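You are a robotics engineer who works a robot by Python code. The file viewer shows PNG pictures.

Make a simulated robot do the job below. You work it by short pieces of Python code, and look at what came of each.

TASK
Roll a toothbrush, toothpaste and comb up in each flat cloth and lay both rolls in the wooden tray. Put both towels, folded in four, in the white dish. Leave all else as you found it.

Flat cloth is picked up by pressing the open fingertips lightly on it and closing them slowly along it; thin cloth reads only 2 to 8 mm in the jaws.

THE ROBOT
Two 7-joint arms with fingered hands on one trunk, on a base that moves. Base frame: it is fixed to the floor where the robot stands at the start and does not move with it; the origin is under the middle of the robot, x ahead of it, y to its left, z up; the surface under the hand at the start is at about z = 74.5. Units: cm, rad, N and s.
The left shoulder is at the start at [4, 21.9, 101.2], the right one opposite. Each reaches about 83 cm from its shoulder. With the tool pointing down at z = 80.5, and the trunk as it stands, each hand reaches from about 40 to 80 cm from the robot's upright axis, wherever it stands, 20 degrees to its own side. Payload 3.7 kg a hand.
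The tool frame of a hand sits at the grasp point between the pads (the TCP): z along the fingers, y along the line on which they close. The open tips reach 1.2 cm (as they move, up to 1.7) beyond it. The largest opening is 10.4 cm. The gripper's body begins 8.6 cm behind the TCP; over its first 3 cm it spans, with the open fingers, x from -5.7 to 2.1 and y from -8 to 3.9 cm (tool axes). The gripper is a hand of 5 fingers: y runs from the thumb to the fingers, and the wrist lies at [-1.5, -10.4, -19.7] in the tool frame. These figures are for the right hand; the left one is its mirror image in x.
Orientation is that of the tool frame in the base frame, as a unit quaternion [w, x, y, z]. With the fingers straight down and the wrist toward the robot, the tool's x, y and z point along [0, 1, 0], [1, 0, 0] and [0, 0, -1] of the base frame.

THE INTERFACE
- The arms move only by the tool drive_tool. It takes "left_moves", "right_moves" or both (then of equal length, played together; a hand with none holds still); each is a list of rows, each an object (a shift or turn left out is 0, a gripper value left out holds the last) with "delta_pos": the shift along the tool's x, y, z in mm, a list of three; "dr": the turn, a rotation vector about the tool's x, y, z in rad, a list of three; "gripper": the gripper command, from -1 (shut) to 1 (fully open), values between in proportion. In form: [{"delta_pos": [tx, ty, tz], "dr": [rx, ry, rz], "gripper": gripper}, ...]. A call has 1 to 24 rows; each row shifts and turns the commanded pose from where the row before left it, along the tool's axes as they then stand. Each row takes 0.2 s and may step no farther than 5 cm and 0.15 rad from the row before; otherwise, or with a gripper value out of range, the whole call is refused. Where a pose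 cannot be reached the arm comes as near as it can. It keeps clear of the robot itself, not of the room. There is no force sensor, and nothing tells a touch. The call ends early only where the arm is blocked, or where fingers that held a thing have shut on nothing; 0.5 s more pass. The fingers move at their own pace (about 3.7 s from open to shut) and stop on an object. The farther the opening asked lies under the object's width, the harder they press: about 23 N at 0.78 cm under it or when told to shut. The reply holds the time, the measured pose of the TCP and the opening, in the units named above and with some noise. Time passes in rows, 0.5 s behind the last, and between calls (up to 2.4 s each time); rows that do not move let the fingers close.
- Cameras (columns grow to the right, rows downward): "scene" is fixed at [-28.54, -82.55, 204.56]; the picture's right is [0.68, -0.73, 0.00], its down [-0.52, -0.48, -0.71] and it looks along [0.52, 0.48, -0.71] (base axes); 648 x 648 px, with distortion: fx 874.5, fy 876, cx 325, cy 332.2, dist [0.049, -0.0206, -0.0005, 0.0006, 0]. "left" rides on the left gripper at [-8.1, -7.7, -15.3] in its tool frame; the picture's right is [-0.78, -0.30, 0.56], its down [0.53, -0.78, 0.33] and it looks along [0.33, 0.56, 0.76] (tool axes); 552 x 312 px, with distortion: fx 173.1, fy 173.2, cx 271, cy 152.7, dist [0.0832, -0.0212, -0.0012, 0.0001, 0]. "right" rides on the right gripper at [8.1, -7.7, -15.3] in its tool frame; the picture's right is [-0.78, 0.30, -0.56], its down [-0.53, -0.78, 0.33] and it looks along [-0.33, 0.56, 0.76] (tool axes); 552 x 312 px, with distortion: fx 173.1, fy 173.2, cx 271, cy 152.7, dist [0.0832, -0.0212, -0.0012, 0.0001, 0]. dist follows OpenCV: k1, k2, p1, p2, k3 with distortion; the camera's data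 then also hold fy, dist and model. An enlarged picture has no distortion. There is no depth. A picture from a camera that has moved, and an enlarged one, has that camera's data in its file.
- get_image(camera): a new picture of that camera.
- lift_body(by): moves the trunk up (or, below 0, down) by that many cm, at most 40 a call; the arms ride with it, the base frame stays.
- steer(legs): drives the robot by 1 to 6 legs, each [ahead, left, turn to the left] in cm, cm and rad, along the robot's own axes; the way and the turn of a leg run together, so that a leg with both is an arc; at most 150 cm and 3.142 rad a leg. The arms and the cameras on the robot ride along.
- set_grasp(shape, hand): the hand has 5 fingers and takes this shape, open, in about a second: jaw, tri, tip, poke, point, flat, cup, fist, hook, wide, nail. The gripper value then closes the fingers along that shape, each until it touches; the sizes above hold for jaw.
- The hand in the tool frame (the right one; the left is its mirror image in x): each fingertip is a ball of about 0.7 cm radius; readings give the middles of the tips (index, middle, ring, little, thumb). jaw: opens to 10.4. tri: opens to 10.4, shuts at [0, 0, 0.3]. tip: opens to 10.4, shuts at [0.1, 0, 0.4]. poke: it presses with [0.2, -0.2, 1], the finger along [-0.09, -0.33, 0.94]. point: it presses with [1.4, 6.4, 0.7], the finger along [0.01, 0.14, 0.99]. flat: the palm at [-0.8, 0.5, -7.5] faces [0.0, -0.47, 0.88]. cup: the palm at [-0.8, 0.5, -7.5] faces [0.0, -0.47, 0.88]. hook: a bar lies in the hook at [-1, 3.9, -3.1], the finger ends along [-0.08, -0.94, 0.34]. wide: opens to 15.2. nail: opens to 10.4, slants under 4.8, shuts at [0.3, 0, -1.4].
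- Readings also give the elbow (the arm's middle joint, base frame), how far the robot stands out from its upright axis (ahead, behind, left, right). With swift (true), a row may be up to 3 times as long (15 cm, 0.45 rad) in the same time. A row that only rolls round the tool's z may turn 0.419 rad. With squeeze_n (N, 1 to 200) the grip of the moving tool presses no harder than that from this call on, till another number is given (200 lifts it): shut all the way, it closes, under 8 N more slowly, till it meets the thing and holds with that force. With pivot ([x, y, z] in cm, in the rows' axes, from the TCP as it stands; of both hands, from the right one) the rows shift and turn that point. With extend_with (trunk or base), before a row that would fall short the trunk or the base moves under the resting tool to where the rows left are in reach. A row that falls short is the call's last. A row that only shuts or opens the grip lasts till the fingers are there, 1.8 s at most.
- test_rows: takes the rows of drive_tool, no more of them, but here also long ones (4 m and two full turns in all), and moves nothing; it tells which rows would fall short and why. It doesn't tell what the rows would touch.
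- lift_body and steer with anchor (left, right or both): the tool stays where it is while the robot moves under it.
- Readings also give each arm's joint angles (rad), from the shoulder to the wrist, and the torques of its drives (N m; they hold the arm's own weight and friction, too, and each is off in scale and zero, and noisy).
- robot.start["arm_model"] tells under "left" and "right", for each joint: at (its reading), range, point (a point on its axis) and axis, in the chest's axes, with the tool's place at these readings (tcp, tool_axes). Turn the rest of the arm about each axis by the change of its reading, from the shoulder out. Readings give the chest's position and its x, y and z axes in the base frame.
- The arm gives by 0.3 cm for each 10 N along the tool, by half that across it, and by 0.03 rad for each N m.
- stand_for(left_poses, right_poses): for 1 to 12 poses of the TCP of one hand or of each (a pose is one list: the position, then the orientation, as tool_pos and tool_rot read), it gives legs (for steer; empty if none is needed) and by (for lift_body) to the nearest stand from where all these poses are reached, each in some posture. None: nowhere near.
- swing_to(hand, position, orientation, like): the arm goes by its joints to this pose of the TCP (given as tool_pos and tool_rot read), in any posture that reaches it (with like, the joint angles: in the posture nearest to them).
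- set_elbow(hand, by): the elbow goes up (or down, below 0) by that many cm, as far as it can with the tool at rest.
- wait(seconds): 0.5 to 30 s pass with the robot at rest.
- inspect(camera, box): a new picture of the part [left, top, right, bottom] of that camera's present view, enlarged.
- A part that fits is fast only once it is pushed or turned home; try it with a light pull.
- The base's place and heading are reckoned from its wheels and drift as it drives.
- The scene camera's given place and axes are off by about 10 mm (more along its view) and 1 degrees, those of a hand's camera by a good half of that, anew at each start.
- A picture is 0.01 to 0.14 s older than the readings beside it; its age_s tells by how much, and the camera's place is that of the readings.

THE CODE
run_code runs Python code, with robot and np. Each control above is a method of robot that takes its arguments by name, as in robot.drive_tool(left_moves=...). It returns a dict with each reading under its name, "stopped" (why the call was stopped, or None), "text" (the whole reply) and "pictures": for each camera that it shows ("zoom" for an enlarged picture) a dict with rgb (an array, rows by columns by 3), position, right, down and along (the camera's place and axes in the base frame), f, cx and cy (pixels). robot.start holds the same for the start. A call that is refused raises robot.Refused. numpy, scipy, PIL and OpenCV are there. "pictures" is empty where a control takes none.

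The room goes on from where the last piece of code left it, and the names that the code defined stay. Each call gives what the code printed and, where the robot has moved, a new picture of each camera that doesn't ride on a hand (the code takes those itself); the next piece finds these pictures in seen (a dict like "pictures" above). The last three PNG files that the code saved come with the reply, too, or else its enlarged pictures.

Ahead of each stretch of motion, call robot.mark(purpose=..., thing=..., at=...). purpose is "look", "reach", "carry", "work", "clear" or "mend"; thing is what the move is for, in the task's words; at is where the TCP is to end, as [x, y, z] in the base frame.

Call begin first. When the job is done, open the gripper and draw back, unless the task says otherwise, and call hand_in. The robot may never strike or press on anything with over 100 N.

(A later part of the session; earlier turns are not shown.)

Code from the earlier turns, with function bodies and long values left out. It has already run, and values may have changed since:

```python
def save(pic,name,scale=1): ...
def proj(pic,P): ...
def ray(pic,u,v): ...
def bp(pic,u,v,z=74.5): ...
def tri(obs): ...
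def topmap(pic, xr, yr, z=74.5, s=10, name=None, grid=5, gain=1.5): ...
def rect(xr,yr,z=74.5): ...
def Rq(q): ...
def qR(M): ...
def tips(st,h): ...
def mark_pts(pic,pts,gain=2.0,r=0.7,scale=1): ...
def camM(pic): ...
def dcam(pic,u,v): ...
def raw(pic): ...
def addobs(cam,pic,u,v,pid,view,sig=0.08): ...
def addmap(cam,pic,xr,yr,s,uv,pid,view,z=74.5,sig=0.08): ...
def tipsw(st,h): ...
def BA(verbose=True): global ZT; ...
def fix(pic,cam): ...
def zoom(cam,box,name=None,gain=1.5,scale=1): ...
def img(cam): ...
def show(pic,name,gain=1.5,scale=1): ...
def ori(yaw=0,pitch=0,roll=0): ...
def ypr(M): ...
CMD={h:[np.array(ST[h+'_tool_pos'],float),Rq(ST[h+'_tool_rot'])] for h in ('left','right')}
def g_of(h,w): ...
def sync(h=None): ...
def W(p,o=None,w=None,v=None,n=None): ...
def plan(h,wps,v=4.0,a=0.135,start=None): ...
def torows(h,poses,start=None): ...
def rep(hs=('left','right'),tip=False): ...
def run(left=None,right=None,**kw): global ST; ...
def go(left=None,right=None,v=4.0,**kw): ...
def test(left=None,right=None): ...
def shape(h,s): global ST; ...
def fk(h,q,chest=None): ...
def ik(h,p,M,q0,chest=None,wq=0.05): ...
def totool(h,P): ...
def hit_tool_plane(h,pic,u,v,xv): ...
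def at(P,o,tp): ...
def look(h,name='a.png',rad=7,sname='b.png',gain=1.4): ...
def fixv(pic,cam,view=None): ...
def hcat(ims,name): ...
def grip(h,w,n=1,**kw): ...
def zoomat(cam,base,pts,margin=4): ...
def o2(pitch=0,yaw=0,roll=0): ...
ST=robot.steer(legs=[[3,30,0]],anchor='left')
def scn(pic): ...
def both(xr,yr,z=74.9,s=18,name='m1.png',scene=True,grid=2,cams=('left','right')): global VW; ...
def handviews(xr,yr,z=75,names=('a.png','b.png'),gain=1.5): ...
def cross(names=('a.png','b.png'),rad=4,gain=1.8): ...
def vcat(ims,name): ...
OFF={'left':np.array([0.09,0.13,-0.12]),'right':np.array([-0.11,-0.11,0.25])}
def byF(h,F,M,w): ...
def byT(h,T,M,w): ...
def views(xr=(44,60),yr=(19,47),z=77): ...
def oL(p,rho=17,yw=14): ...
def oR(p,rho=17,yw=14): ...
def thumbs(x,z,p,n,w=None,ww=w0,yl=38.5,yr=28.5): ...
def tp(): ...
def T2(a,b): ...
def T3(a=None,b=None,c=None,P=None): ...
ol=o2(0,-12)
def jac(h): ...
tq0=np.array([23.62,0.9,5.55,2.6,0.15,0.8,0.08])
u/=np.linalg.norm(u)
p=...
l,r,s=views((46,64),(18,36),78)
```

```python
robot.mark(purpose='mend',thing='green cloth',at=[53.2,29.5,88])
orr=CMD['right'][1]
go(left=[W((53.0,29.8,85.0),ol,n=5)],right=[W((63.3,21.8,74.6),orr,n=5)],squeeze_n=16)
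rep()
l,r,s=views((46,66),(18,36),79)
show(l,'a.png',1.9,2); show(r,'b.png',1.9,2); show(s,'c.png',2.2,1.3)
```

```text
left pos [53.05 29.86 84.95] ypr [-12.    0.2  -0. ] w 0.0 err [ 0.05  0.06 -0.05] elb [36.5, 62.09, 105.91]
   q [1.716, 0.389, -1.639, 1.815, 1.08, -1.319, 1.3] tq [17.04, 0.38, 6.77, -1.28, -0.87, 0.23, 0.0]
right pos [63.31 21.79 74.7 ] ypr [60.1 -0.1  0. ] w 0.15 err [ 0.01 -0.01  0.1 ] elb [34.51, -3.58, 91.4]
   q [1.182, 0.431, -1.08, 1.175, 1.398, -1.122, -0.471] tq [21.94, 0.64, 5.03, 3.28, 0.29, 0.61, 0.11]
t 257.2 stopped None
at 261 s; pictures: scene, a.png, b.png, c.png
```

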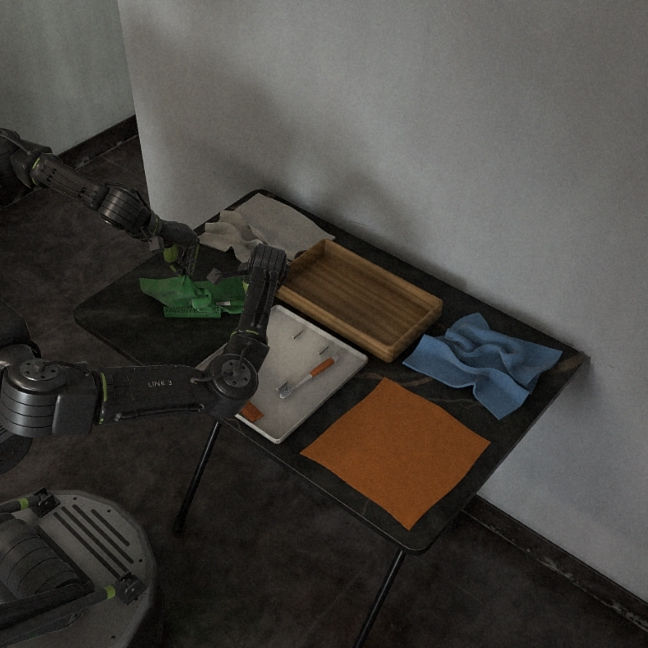

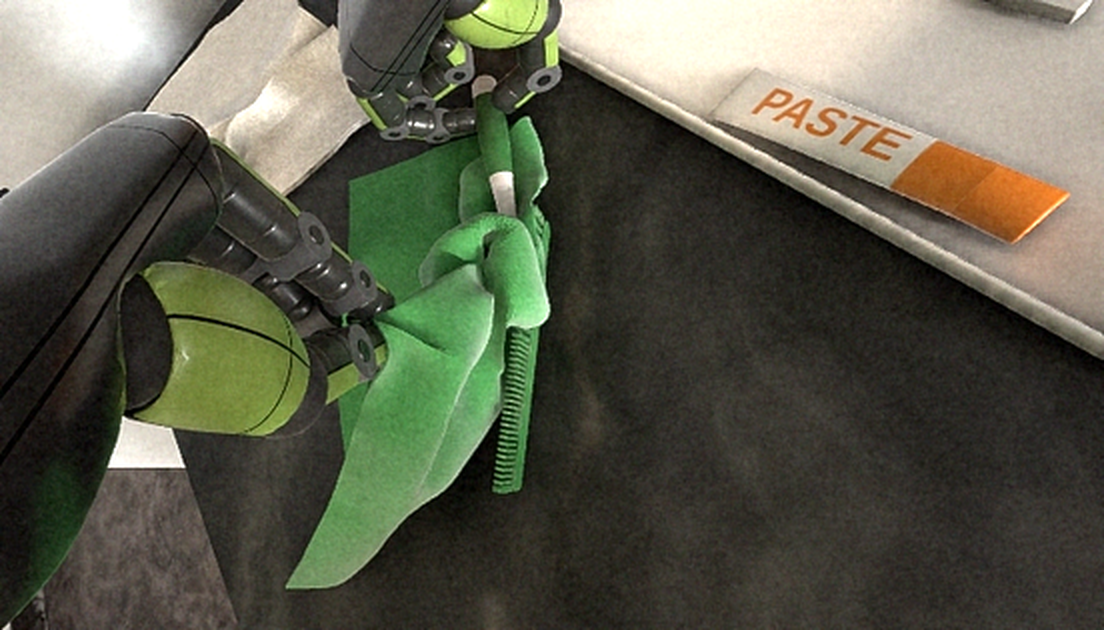

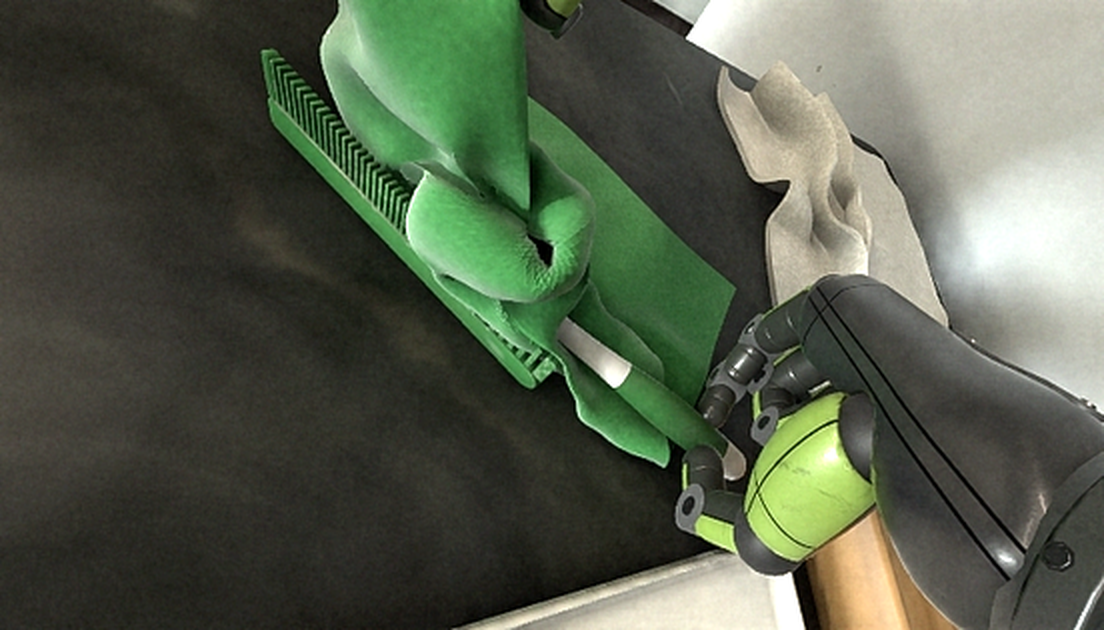

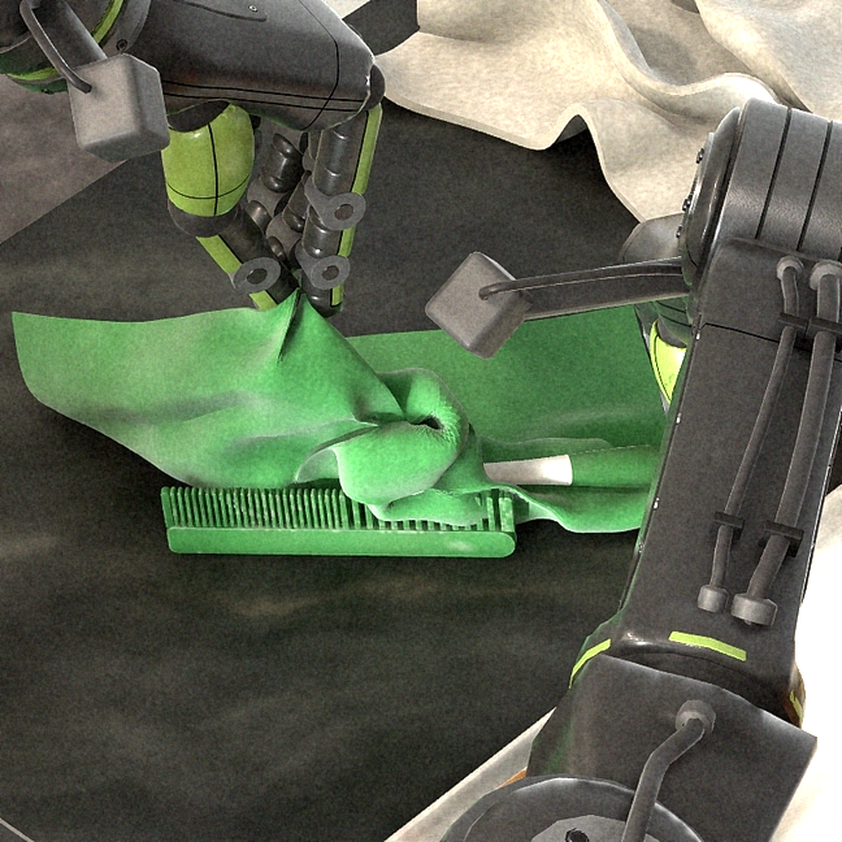

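```python
tl0=np.array(ST['left_joint torques']); tr0=np.array(ST['right_joint torques'])
for k,z in enumerate([87,88.5,89.7,90.9]):
    ok=go(left=[W((53.4,29.3,z),ol,n=2)],right=[W((63.3,21.8,74.5),orr,n=2)],squeeze_n=18)
    dl=np.array(ST['left_joint torques'])-tl0
    print(z,ok,dl.round(2),(np.array(ST['right_joint torques'])-tr0).round(2),ST['left_grip_width'],ST['right_grip_width'],ST['left_tool_pos'],ST['right_tool_pos'])
    if not ok or dl[0]>7: break
l,r,s=views((46,66),(18,36),81)
show(l,'a.png',1.9,2); show(r,'b.png',1.9,2); show(s,'c.png',2.2,1.3)
```

```text
87 True [ 0.9  -0.62  0.93 -0.94  0.05  0.13 -0.08] [-0.73 -0.91 -0.81 -0.94 -0.26 -0.14 -0.02] 0.0 0.18 [53.39, 29.39, 86.93] [63.34, 21.83, 74.72]
88.5 True [ 0.94 -0.38  1.22 -0.81  0.    0.09 -0.06] [-2.82 -0.54 -1.82 -1.18 -0.41 -0.5  -0.06] 0.0 0.23 [53.35, 29.39, 88.41] [63.33, 21.85, 74.86]
89.7 True [ 1.05 -0.17  0.73 -1.17  0.04 -0.08 -0.08] [-2.5   0.64 -1.69 -0.85 -0.5  -0.33 -0.04] 0.0 0.23 [53.42, 29.39, 89.64] [63.31, 21.87, 74.86]
90.9 True [ 1.56  1.02  1.25 -0.81 -0.07 -0.06 -0.05] [-3.22 -0.5  -2.12 -1.   -0.29 -0.6  -0.05] 0.0 0.28 [53.4, 29.33, 90.8] [63.36, 21.83, 74.93]
at 270 s; pictures: scene, a.png, b.png, c.png
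```

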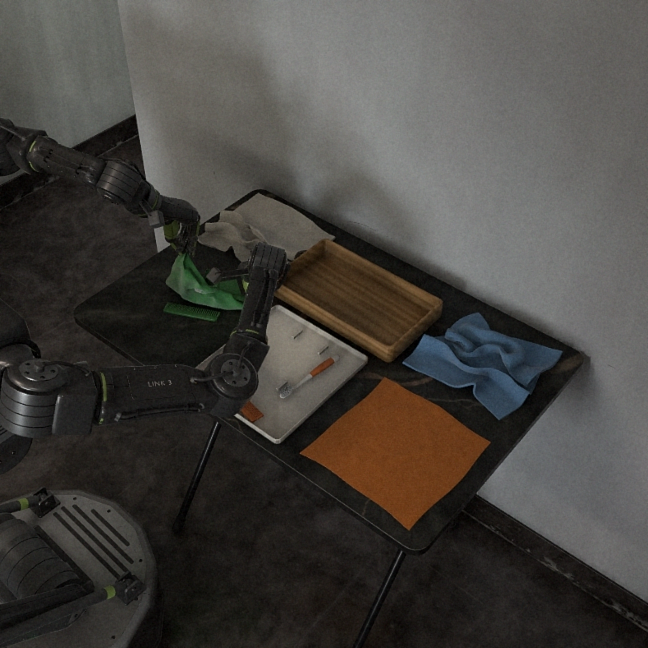

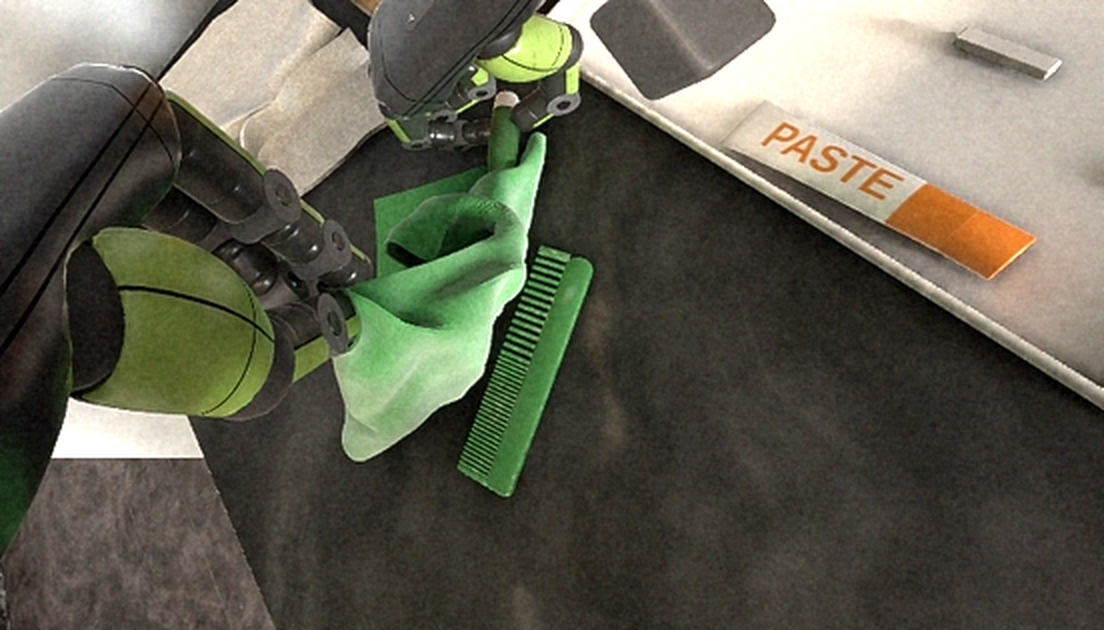

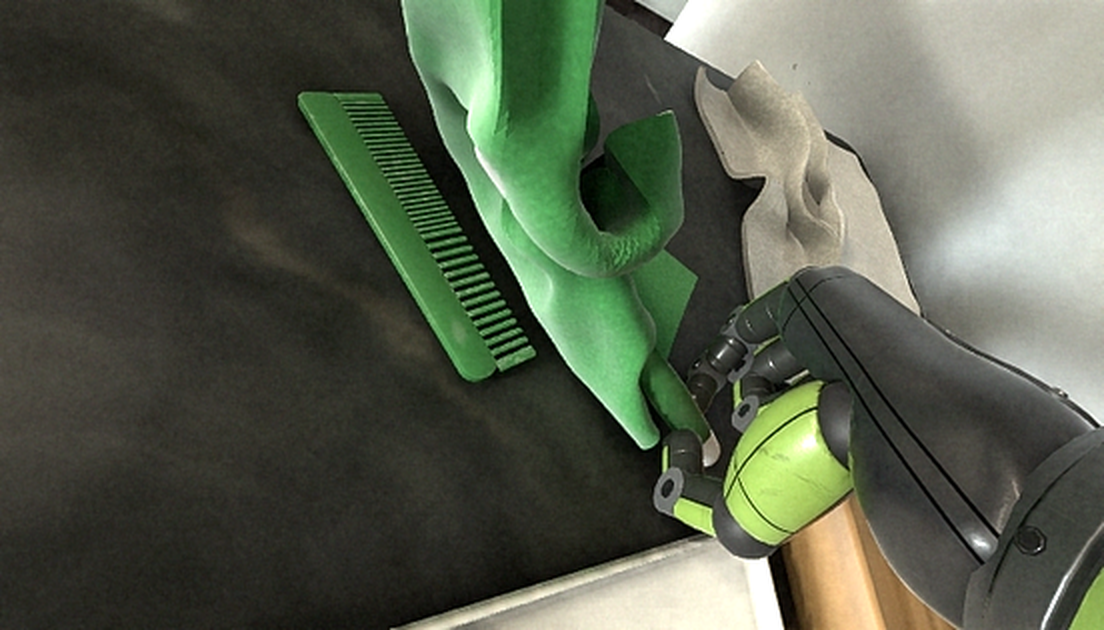

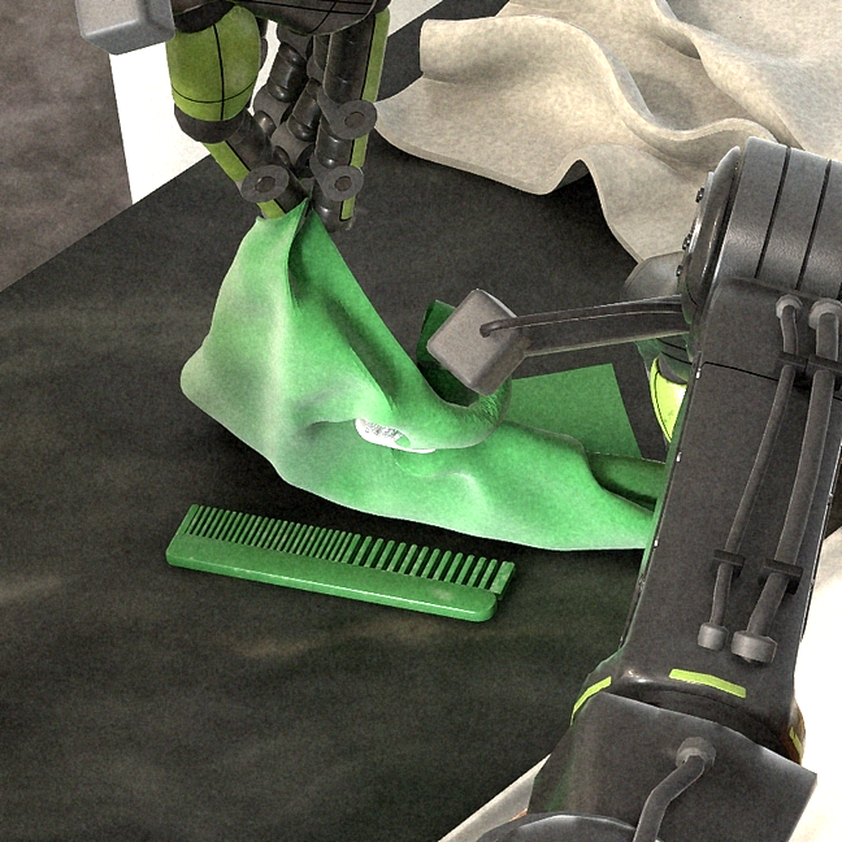

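```python
l,r,s=views((51,59),(23,31),81)
show(l,'a.png',1.7,2); show(r,'b.png',1.9,2); show(s,'c.png',1.9,1.3)
rep()
```

```text
left pos [53.4  29.33 90.8 ] ypr [-12.1   0.2   0.1] w 0.0 err [ 0.    0.03 -0.1 ] elb [36.31, 61.41, 108.51]
   q [1.798, 0.365, -1.553, 1.751, 1.196, -1.391, 1.22] tq [18.6, 1.4, 8.02, -2.09, -0.94, 0.17, -0.05]
right pos [63.36 21.83 74.93] ypr [59.9 -0.4 -0. ] w 0.28 err [0.06 0.03 0.43] elb [34.49, -3.49, 91.39]
   q [1.185, 0.429, -1.079, 1.173, 1.398, -1.122, -0.468] tq [18.72, 0.14, 2.91, 2.28, 0.0, 0.01, 0.06]
t 268.1 stopped None
at 270 s; pictures: a.png, b.png, c.png
```

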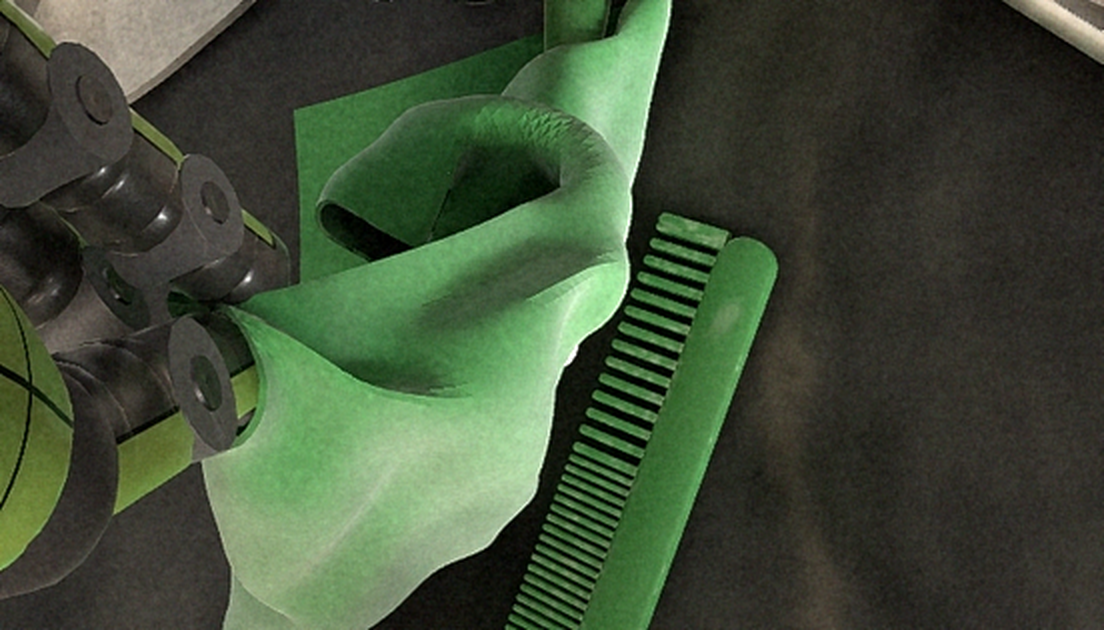

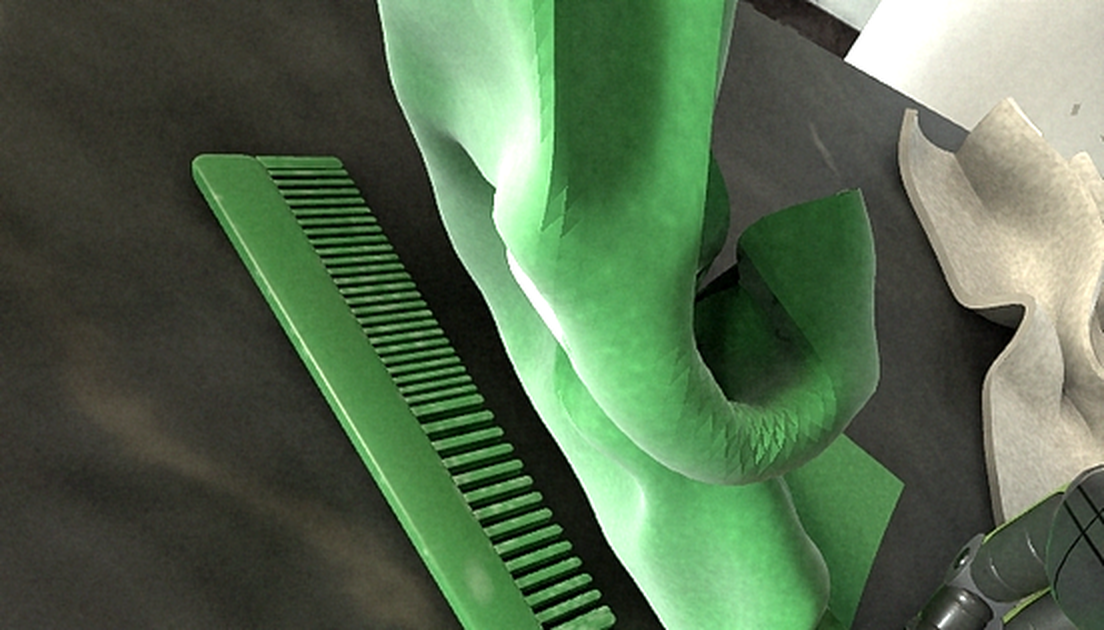

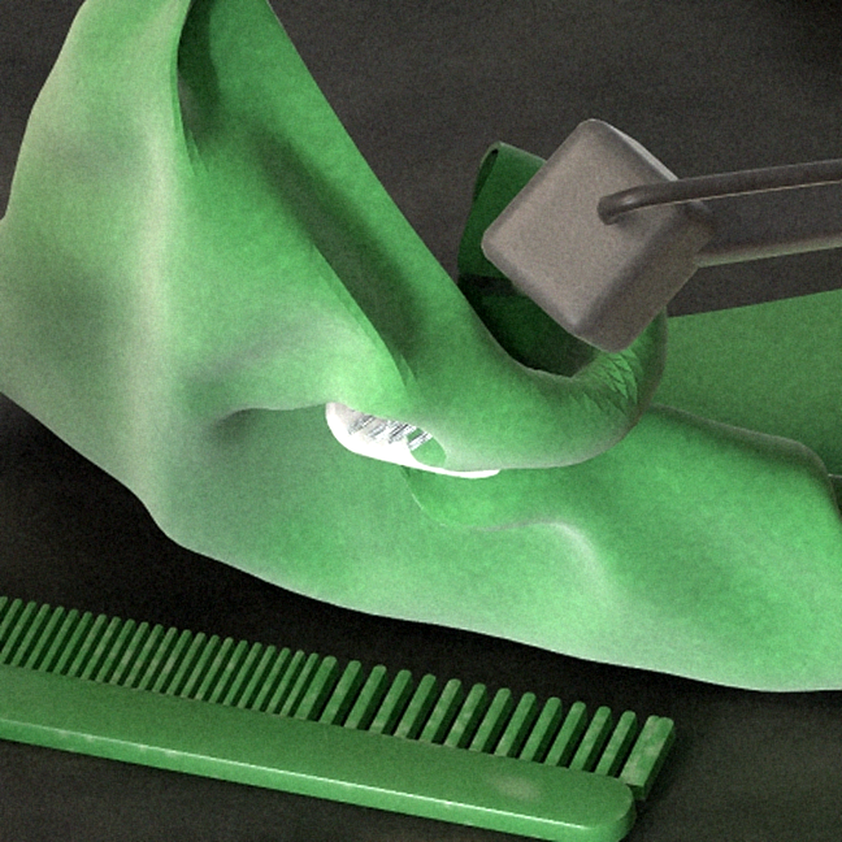

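```python
robot.mark(purpose='mend',thing='green cloth',at=[55,30,97])
go(left=[W((53.4,29.3,89.0),ol,n=2)],right=[W((63.3,21.8,75.1),orr,n=2)],squeeze_n=12)
go(right=[W(None,w=3.2,n=5),W((63.8,20.5,80),orr,v=2.5),W((62,12,86),o2(0,40))])
go(left=[W((55.5,29.5,97),ol,v=1.3)])
rep()
l,r,s=views((46,68),(16,40),85)
```

```text
left pos [55.48 29.47 96.95] ypr [-12.1   0.3  -0. ] w 0.0 err [-0.02 -0.03 -0.05] elb [35.81, 60.4, 111.29]
   q [1.881, 0.33, -1.489, 1.592, 1.306, -1.433, 1.077] tq [17.7, 0.24, 7.02, -2.21, -0.74, 0.25, 0.01]
right pos [62.01 11.91 85.98] ypr [39.9  0.   0.1] w 3.18 err [ 0.01 -0.09 -0.02] elb [31.52, -11.11, 96.41]
   q [1.318, 0.705, -1.023, 1.452, 1.349, -1.271, -0.045] tq [22.06, 1.3, 6.29, 2.05, 0.06, 0.97, 0.17]
t 277.0 stopped None
at 278 s; pictures: scene, a.png, b.png, c.png
```

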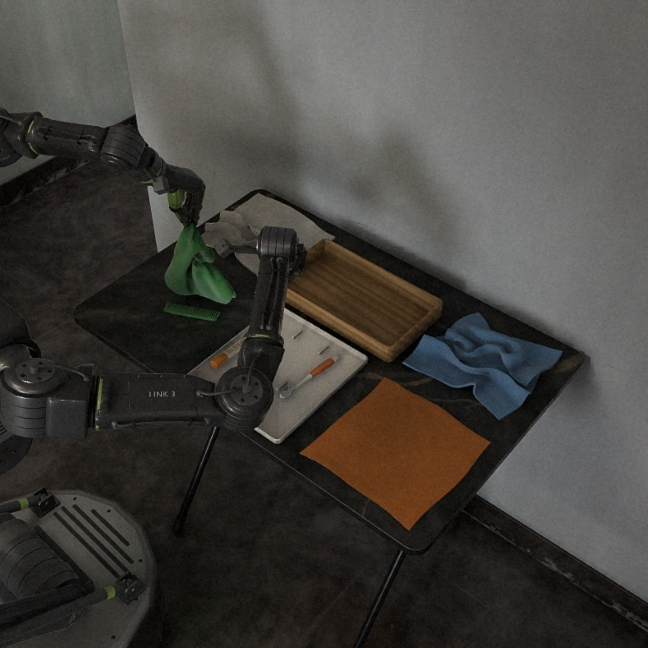

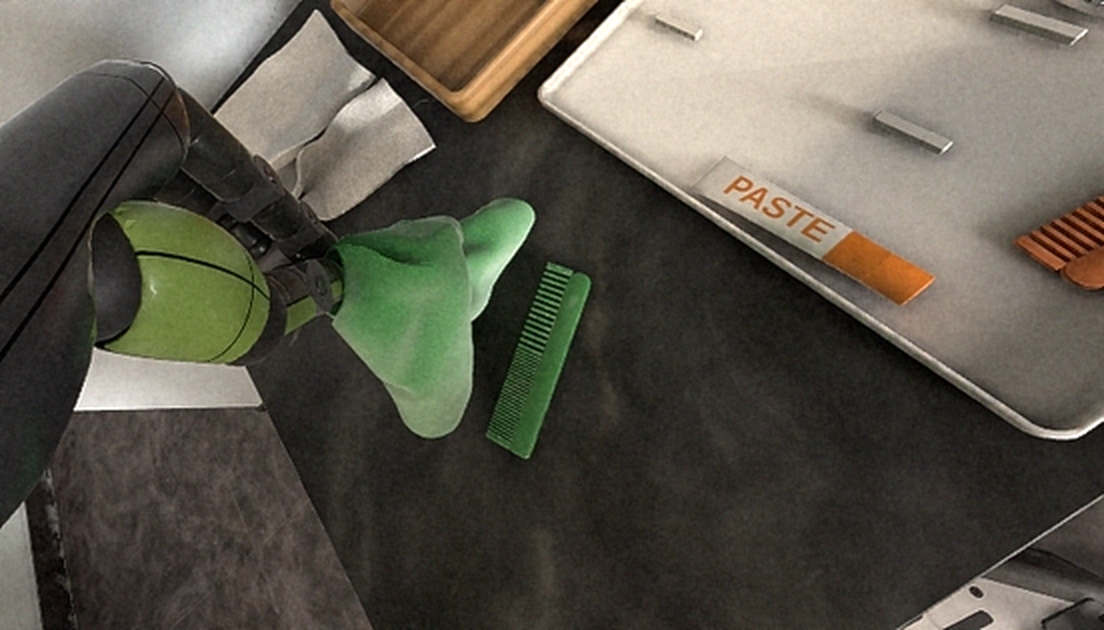

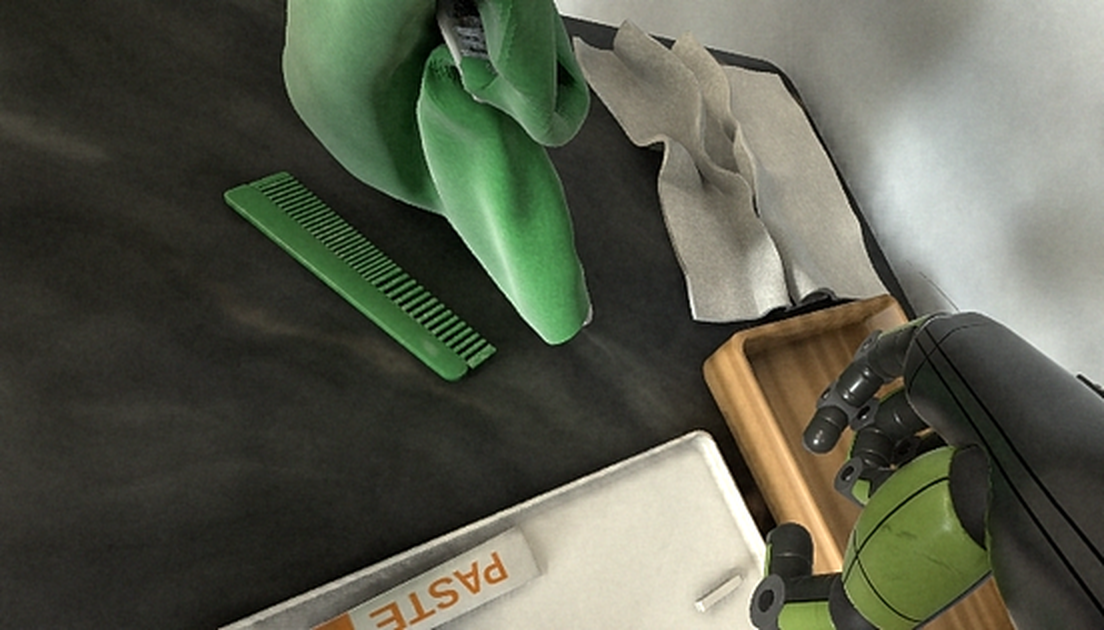

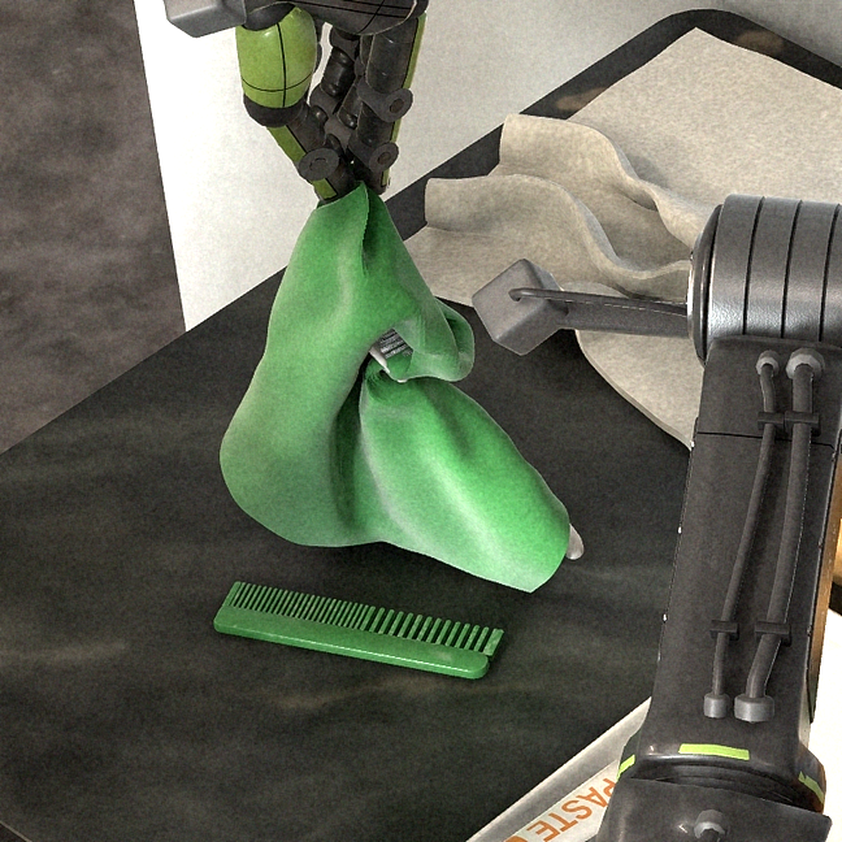

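```python
l,r,s=views((53,60),(24,31),88)
show(img('right'),'a.png',1.7,2); show(r,'b.png',1.9,2); show(s,'c.png',1.9,1.3)
R2=fixv(r,'right'); s2=s
```

```text
at 278 s; pictures: a.png, b.png, c.png
```

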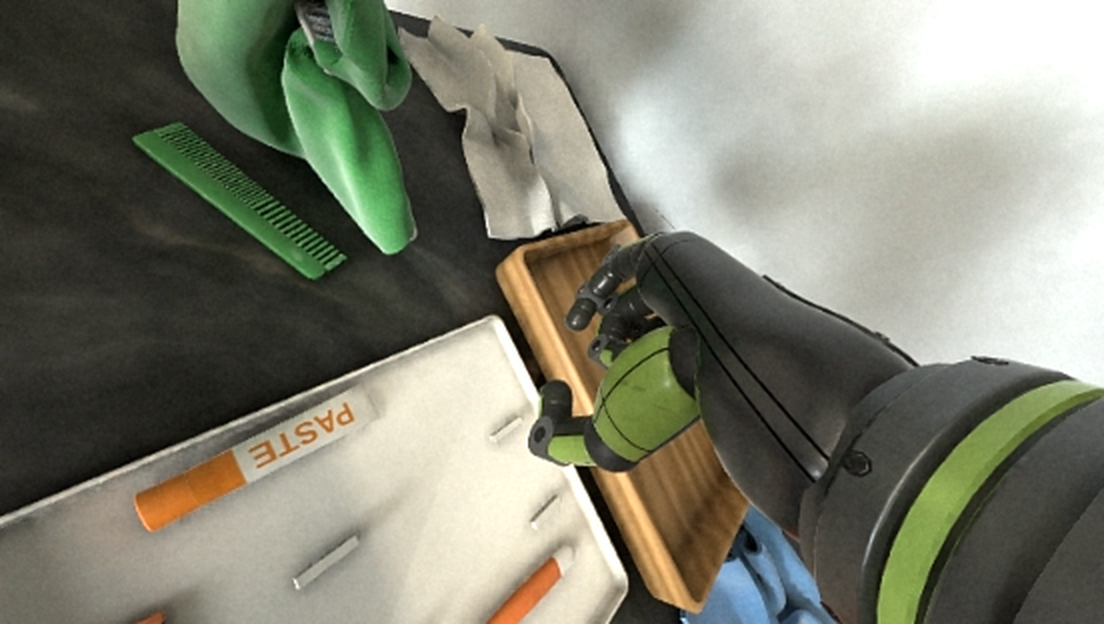

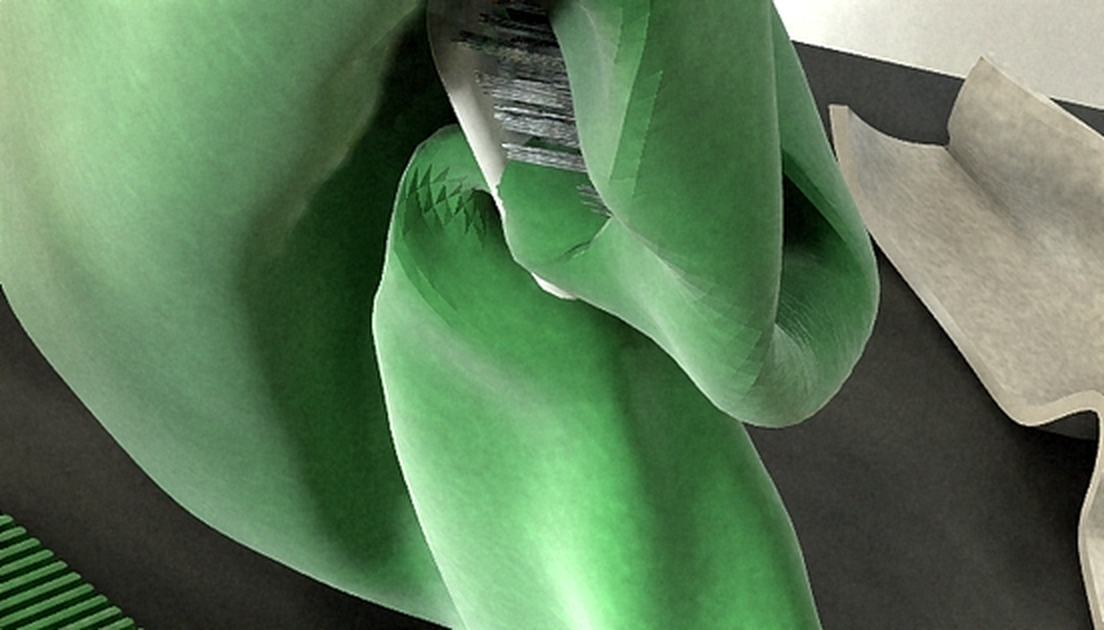

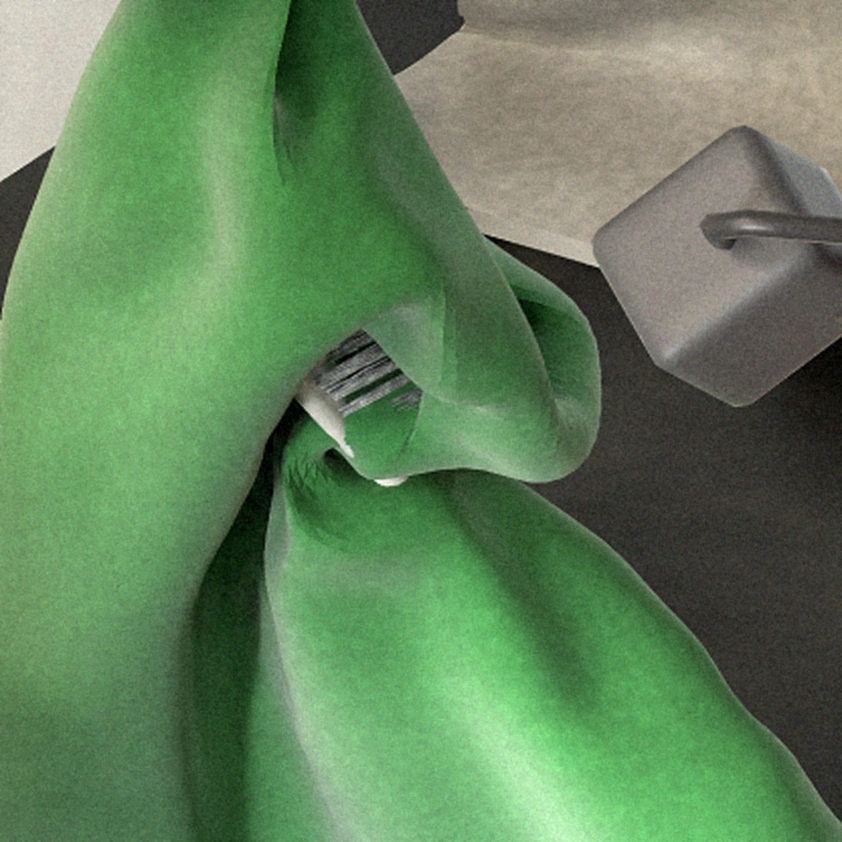

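```python
robot.mark(purpose='mend',thing='green cloth',at=[56,32,104])
go(left=[W((56,32,104),ol,v=1.2)])
rep(('left',))
l,r,s=views((48,68),(18,42),84)
```

```text
left pos [ 56.05  31.95 103.97] ypr [-12.2   0.2   0.1] w 0.0 err [ 0.05 -0.05 -0.03] elb [34.4, 60.9, 114.32]
   q [1.99, 0.349, -1.431, 1.473, 1.421, -1.501, 0.93] tq [17.22, 0.1, 6.4, -2.79, -0.58, 0.35, -0.05]
t 279.8 stopped None
at 284 s; pictures: scene, a.png, b.png, c.png
```

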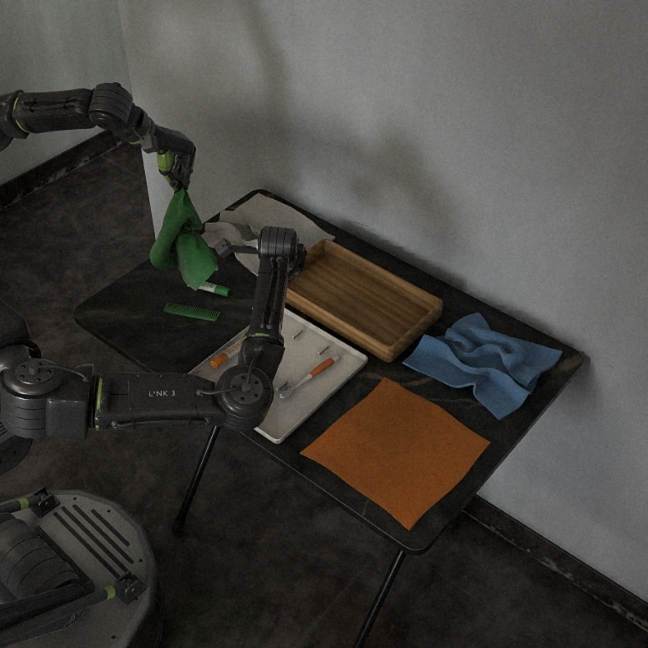

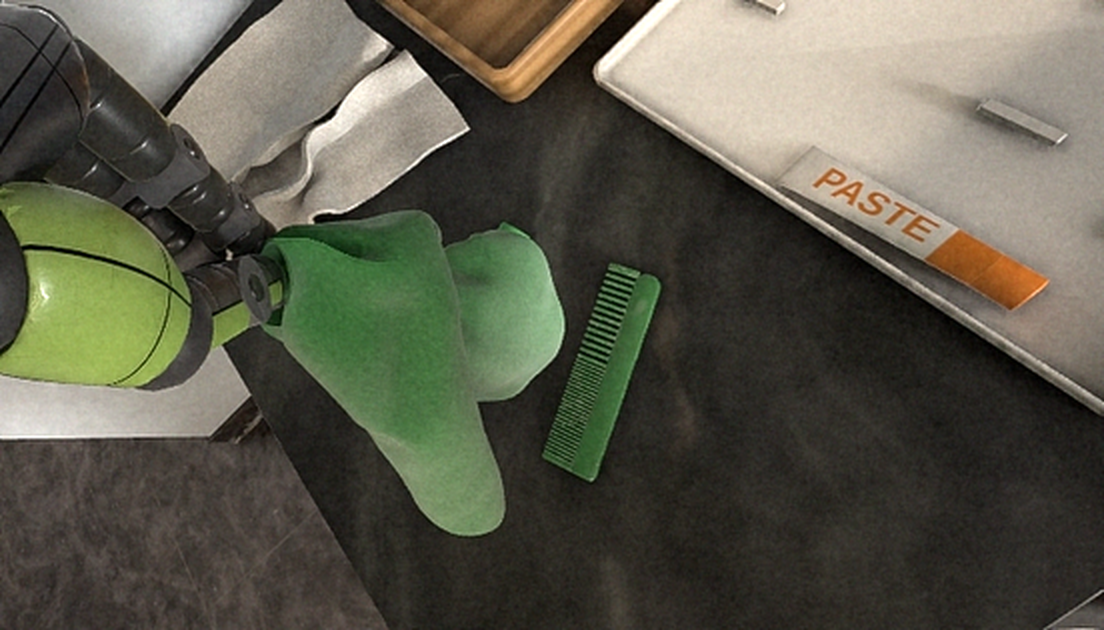

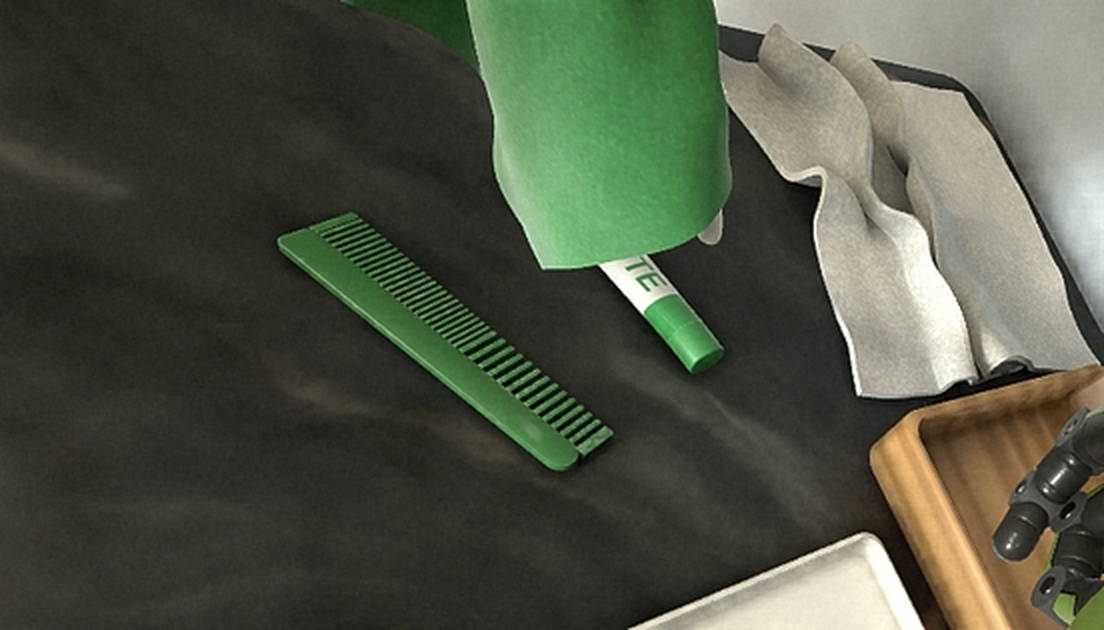

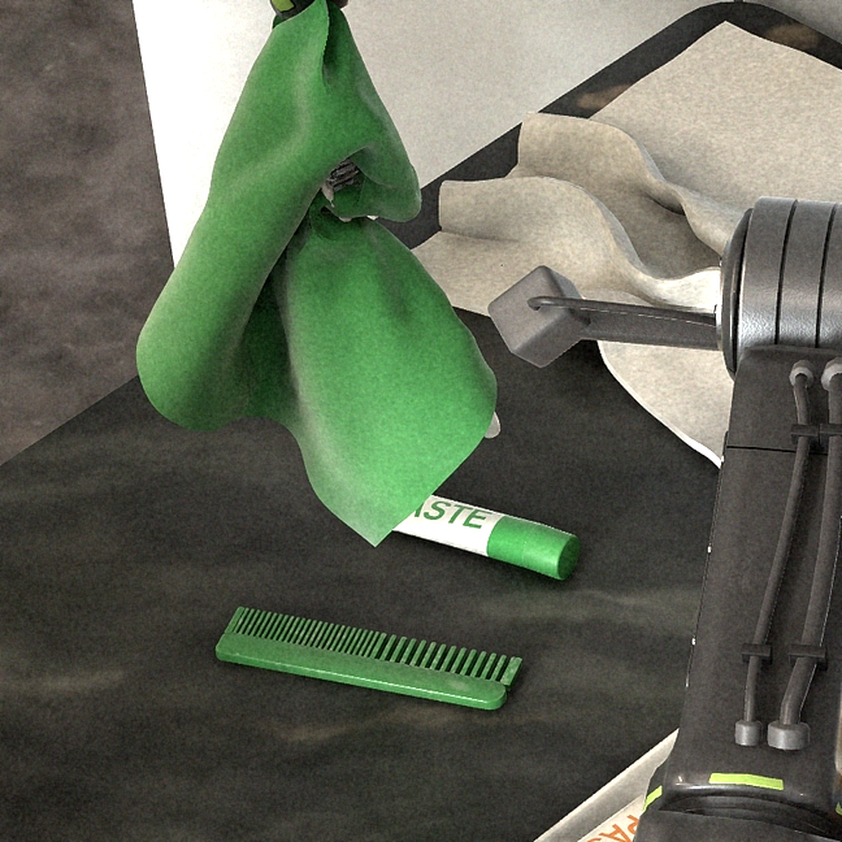

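```python
R2=fixv(r,'right'); s2=s; L2=fixv(l,'left')
print('brush end',T3(None,(712,235),(493,430)))
print('cap end',bp(R2,708/2,360/2,75.7),bp(s2,570/1.3,557/1.3,75.7))
print('band',bp(R2,660/2,308/2,75.9),bp(s2,495/1.3,533/1.3,75.9))
print('comb R',[bp(R2,u/2,v/2,75.2).round(2) for u,v in ((276,238),(355,212),(613,432),(562,473))])
print('comb L',[bp(L2,u/2,v/2,75.2).round(2) for u,v in ((594,482),(543,458),(611,263),(662,278))])
print('comb S',[bp(s2,u/1.3,v/1.3,75.2).round(2) for u,v in ((214,652),(238,606),(521,657),(500,704))])
test(left=[W((43,44,104),o2(0,-20))])
```

```text
brush end (array([63.93, 33.18, 77.14]), array([0.12, 0.12]))
cap end [61.983 27.268 75.7  ] [61.826 26.606 75.7  ]
band [60.696 29.99  75.9  ] [60.591 29.68  75.9  ]
comb R [array([49.  , 33.77, 75.2 ]), array([51.35, 35.02, 75.2 ]), array([57.04, 24.64, 75.2 ]), array([54.72, 23.26, 75.2 ])]
comb L [array([48.63, 33.12, 75.2 ]), array([50.93, 34.54, 75.2 ]), array([56.69, 24.07, 75.2 ]), array([54.4 , 22.74, 75.2 ])]
comb S [array([48.76, 33.14, 75.2 ]), array([51.13, 34.5 , 75.2 ]), array([56.86, 24.14, 75.2 ]), array([54.5 , 22.77, 75.2 ])]
every row is in reach
left fingertips at the last pose, as now bent (base frame): [[43.8, 43.5, 103.4], [43.0, 45.2, 103.9], [44.0, 46.5, 104.0], [44.6, 48.0, 105.2], [42.7, 44.1, 103.8]]
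at 287 s; pictures: scene
```

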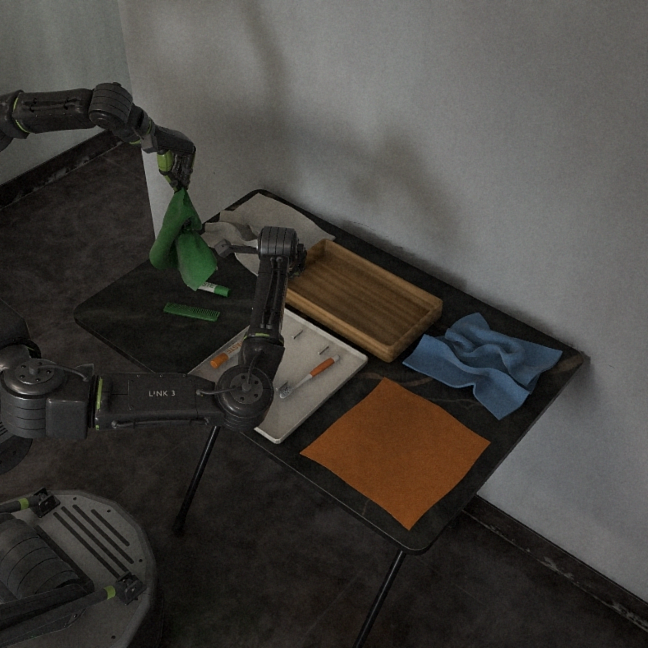

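```python
robot.mark(purpose='mend',thing='green toothpaste',at=[61,29.4,74.1])
Gp=np.array([60.95,29.35,0])-OFF['right']; Gp[2]=0
op=o2(0,23); txp=op[:,0]*0.3
ol=o2(0,-20)
go(left=[W((43.5,44,104),ol,v=2.2)],right=[W(None,w=3.4,n=3),W(Gp-txp+[0,-4,81.5],op),W(Gp-txp+[0,0,77.0],op,v=2.5)],squeeze_n=12)
rep()
both((54,68),(22,40),z=75.7,s=28,name='a.png',cams=('right',))
```

```text
left pos [ 43.59  44.01 103.99] ypr [-19.9   0.2   0.3] w 0.0 err [ 0.09  0.01 -0.01] elb [26.69, 74.5, 111.78]
   q [2.016, 0.85, -1.283, 2.04, 1.62, -1.578, 0.892] tq [12.18, -2.31, 5.61, -3.42, -0.66, 0.45, -0.06]
right pos [61.21 29.12 77.05] ypr [23.3  0.2  0. ] w 3.34 err [ 0.03 -0.06  0.05] elb [35.9, -0.5, 92.39]
   q [1.239, 0.333, -1.232, 1.463, 0.84, -1.232, 0.67] tq [23.06, -0.91, 6.2, 2.43, -0.43, 0.89, 0.14]
t 290.7 stopped None
at 293 s; pictures: scene, a.png
```

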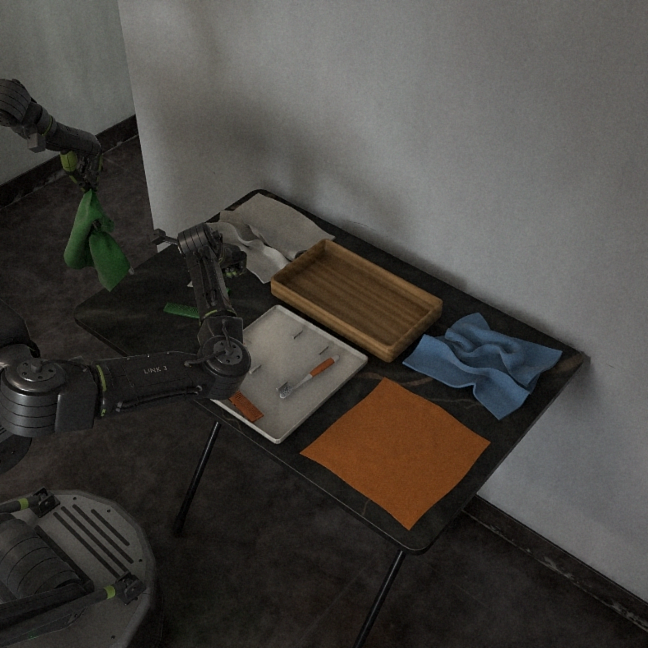

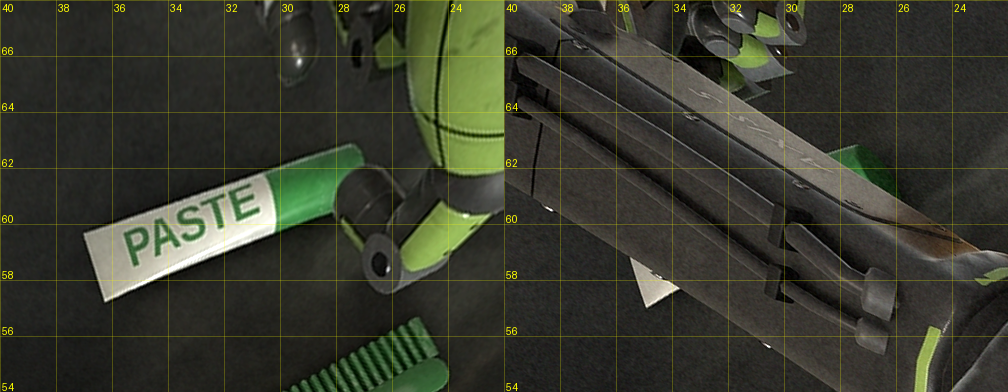

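```python
op=o2(0,21); Gp=np.array([61.2,29.4,0]); txp=op[:,0]*0.3
go(right=[W(Gp-txp+[0,0,74.15],op,v=1.2)],squeeze_n=8)
print(ST['right_tool_pos'],ST['right_joint torques'])
grip('right',0,n=2)
print('w',ST['right_grip_width'],ST['right_tool_pos'],ST['right_joint torques'])
robot.mark(purpose='mend',thing='green toothpaste',at=[66.2,26.2,74.3])
o0=o2(0,0)
go(right=[W(Gp-txp+[0.2,0,75.6],op,v=0.8),W((66.2,26.0,75.5),o0,v=1.8),W((66.2,26.0,74.3),o0,v=0.7)])
rep(('right',),tip=True)
both((46,72),(20,48),z=75.3,s=20,name='a.png',cams=('right','left'),scene=False)
```

```text
[61.39, 29.17, 74.13] [22.75, -0.62, 6.12, 3.1, -0.44, 0.79, 0.14]
w 1.04 [61.36, 29.13, 74.25] [22.23, -1.21, 5.45, 2.14, -0.47, 0.56, 0.14]
right pos [66.29 25.92 74.31] ypr [0.2 0.2 0. ] w 1.01 err [ 0.09 -0.08  0.01] elb [36.39, 2.4, 91.77]
   q [1.225, 0.241, -1.237, 1.232, 0.654, -1.286, 0.958] tq [24.1, -1.48, 5.17, 3.12, -0.62, 0.64, 0.2]
   tips [[0.32, 0.91, -1.15], [-0.83, -0.31, -5.87], [-2.56, -0.5, -6.52], [-3.7, -0.62, -6.99], [0.22, -1.73, -1.4]]
t 301.5 stopped None
at 302 s; pictures: scene, a.png
```

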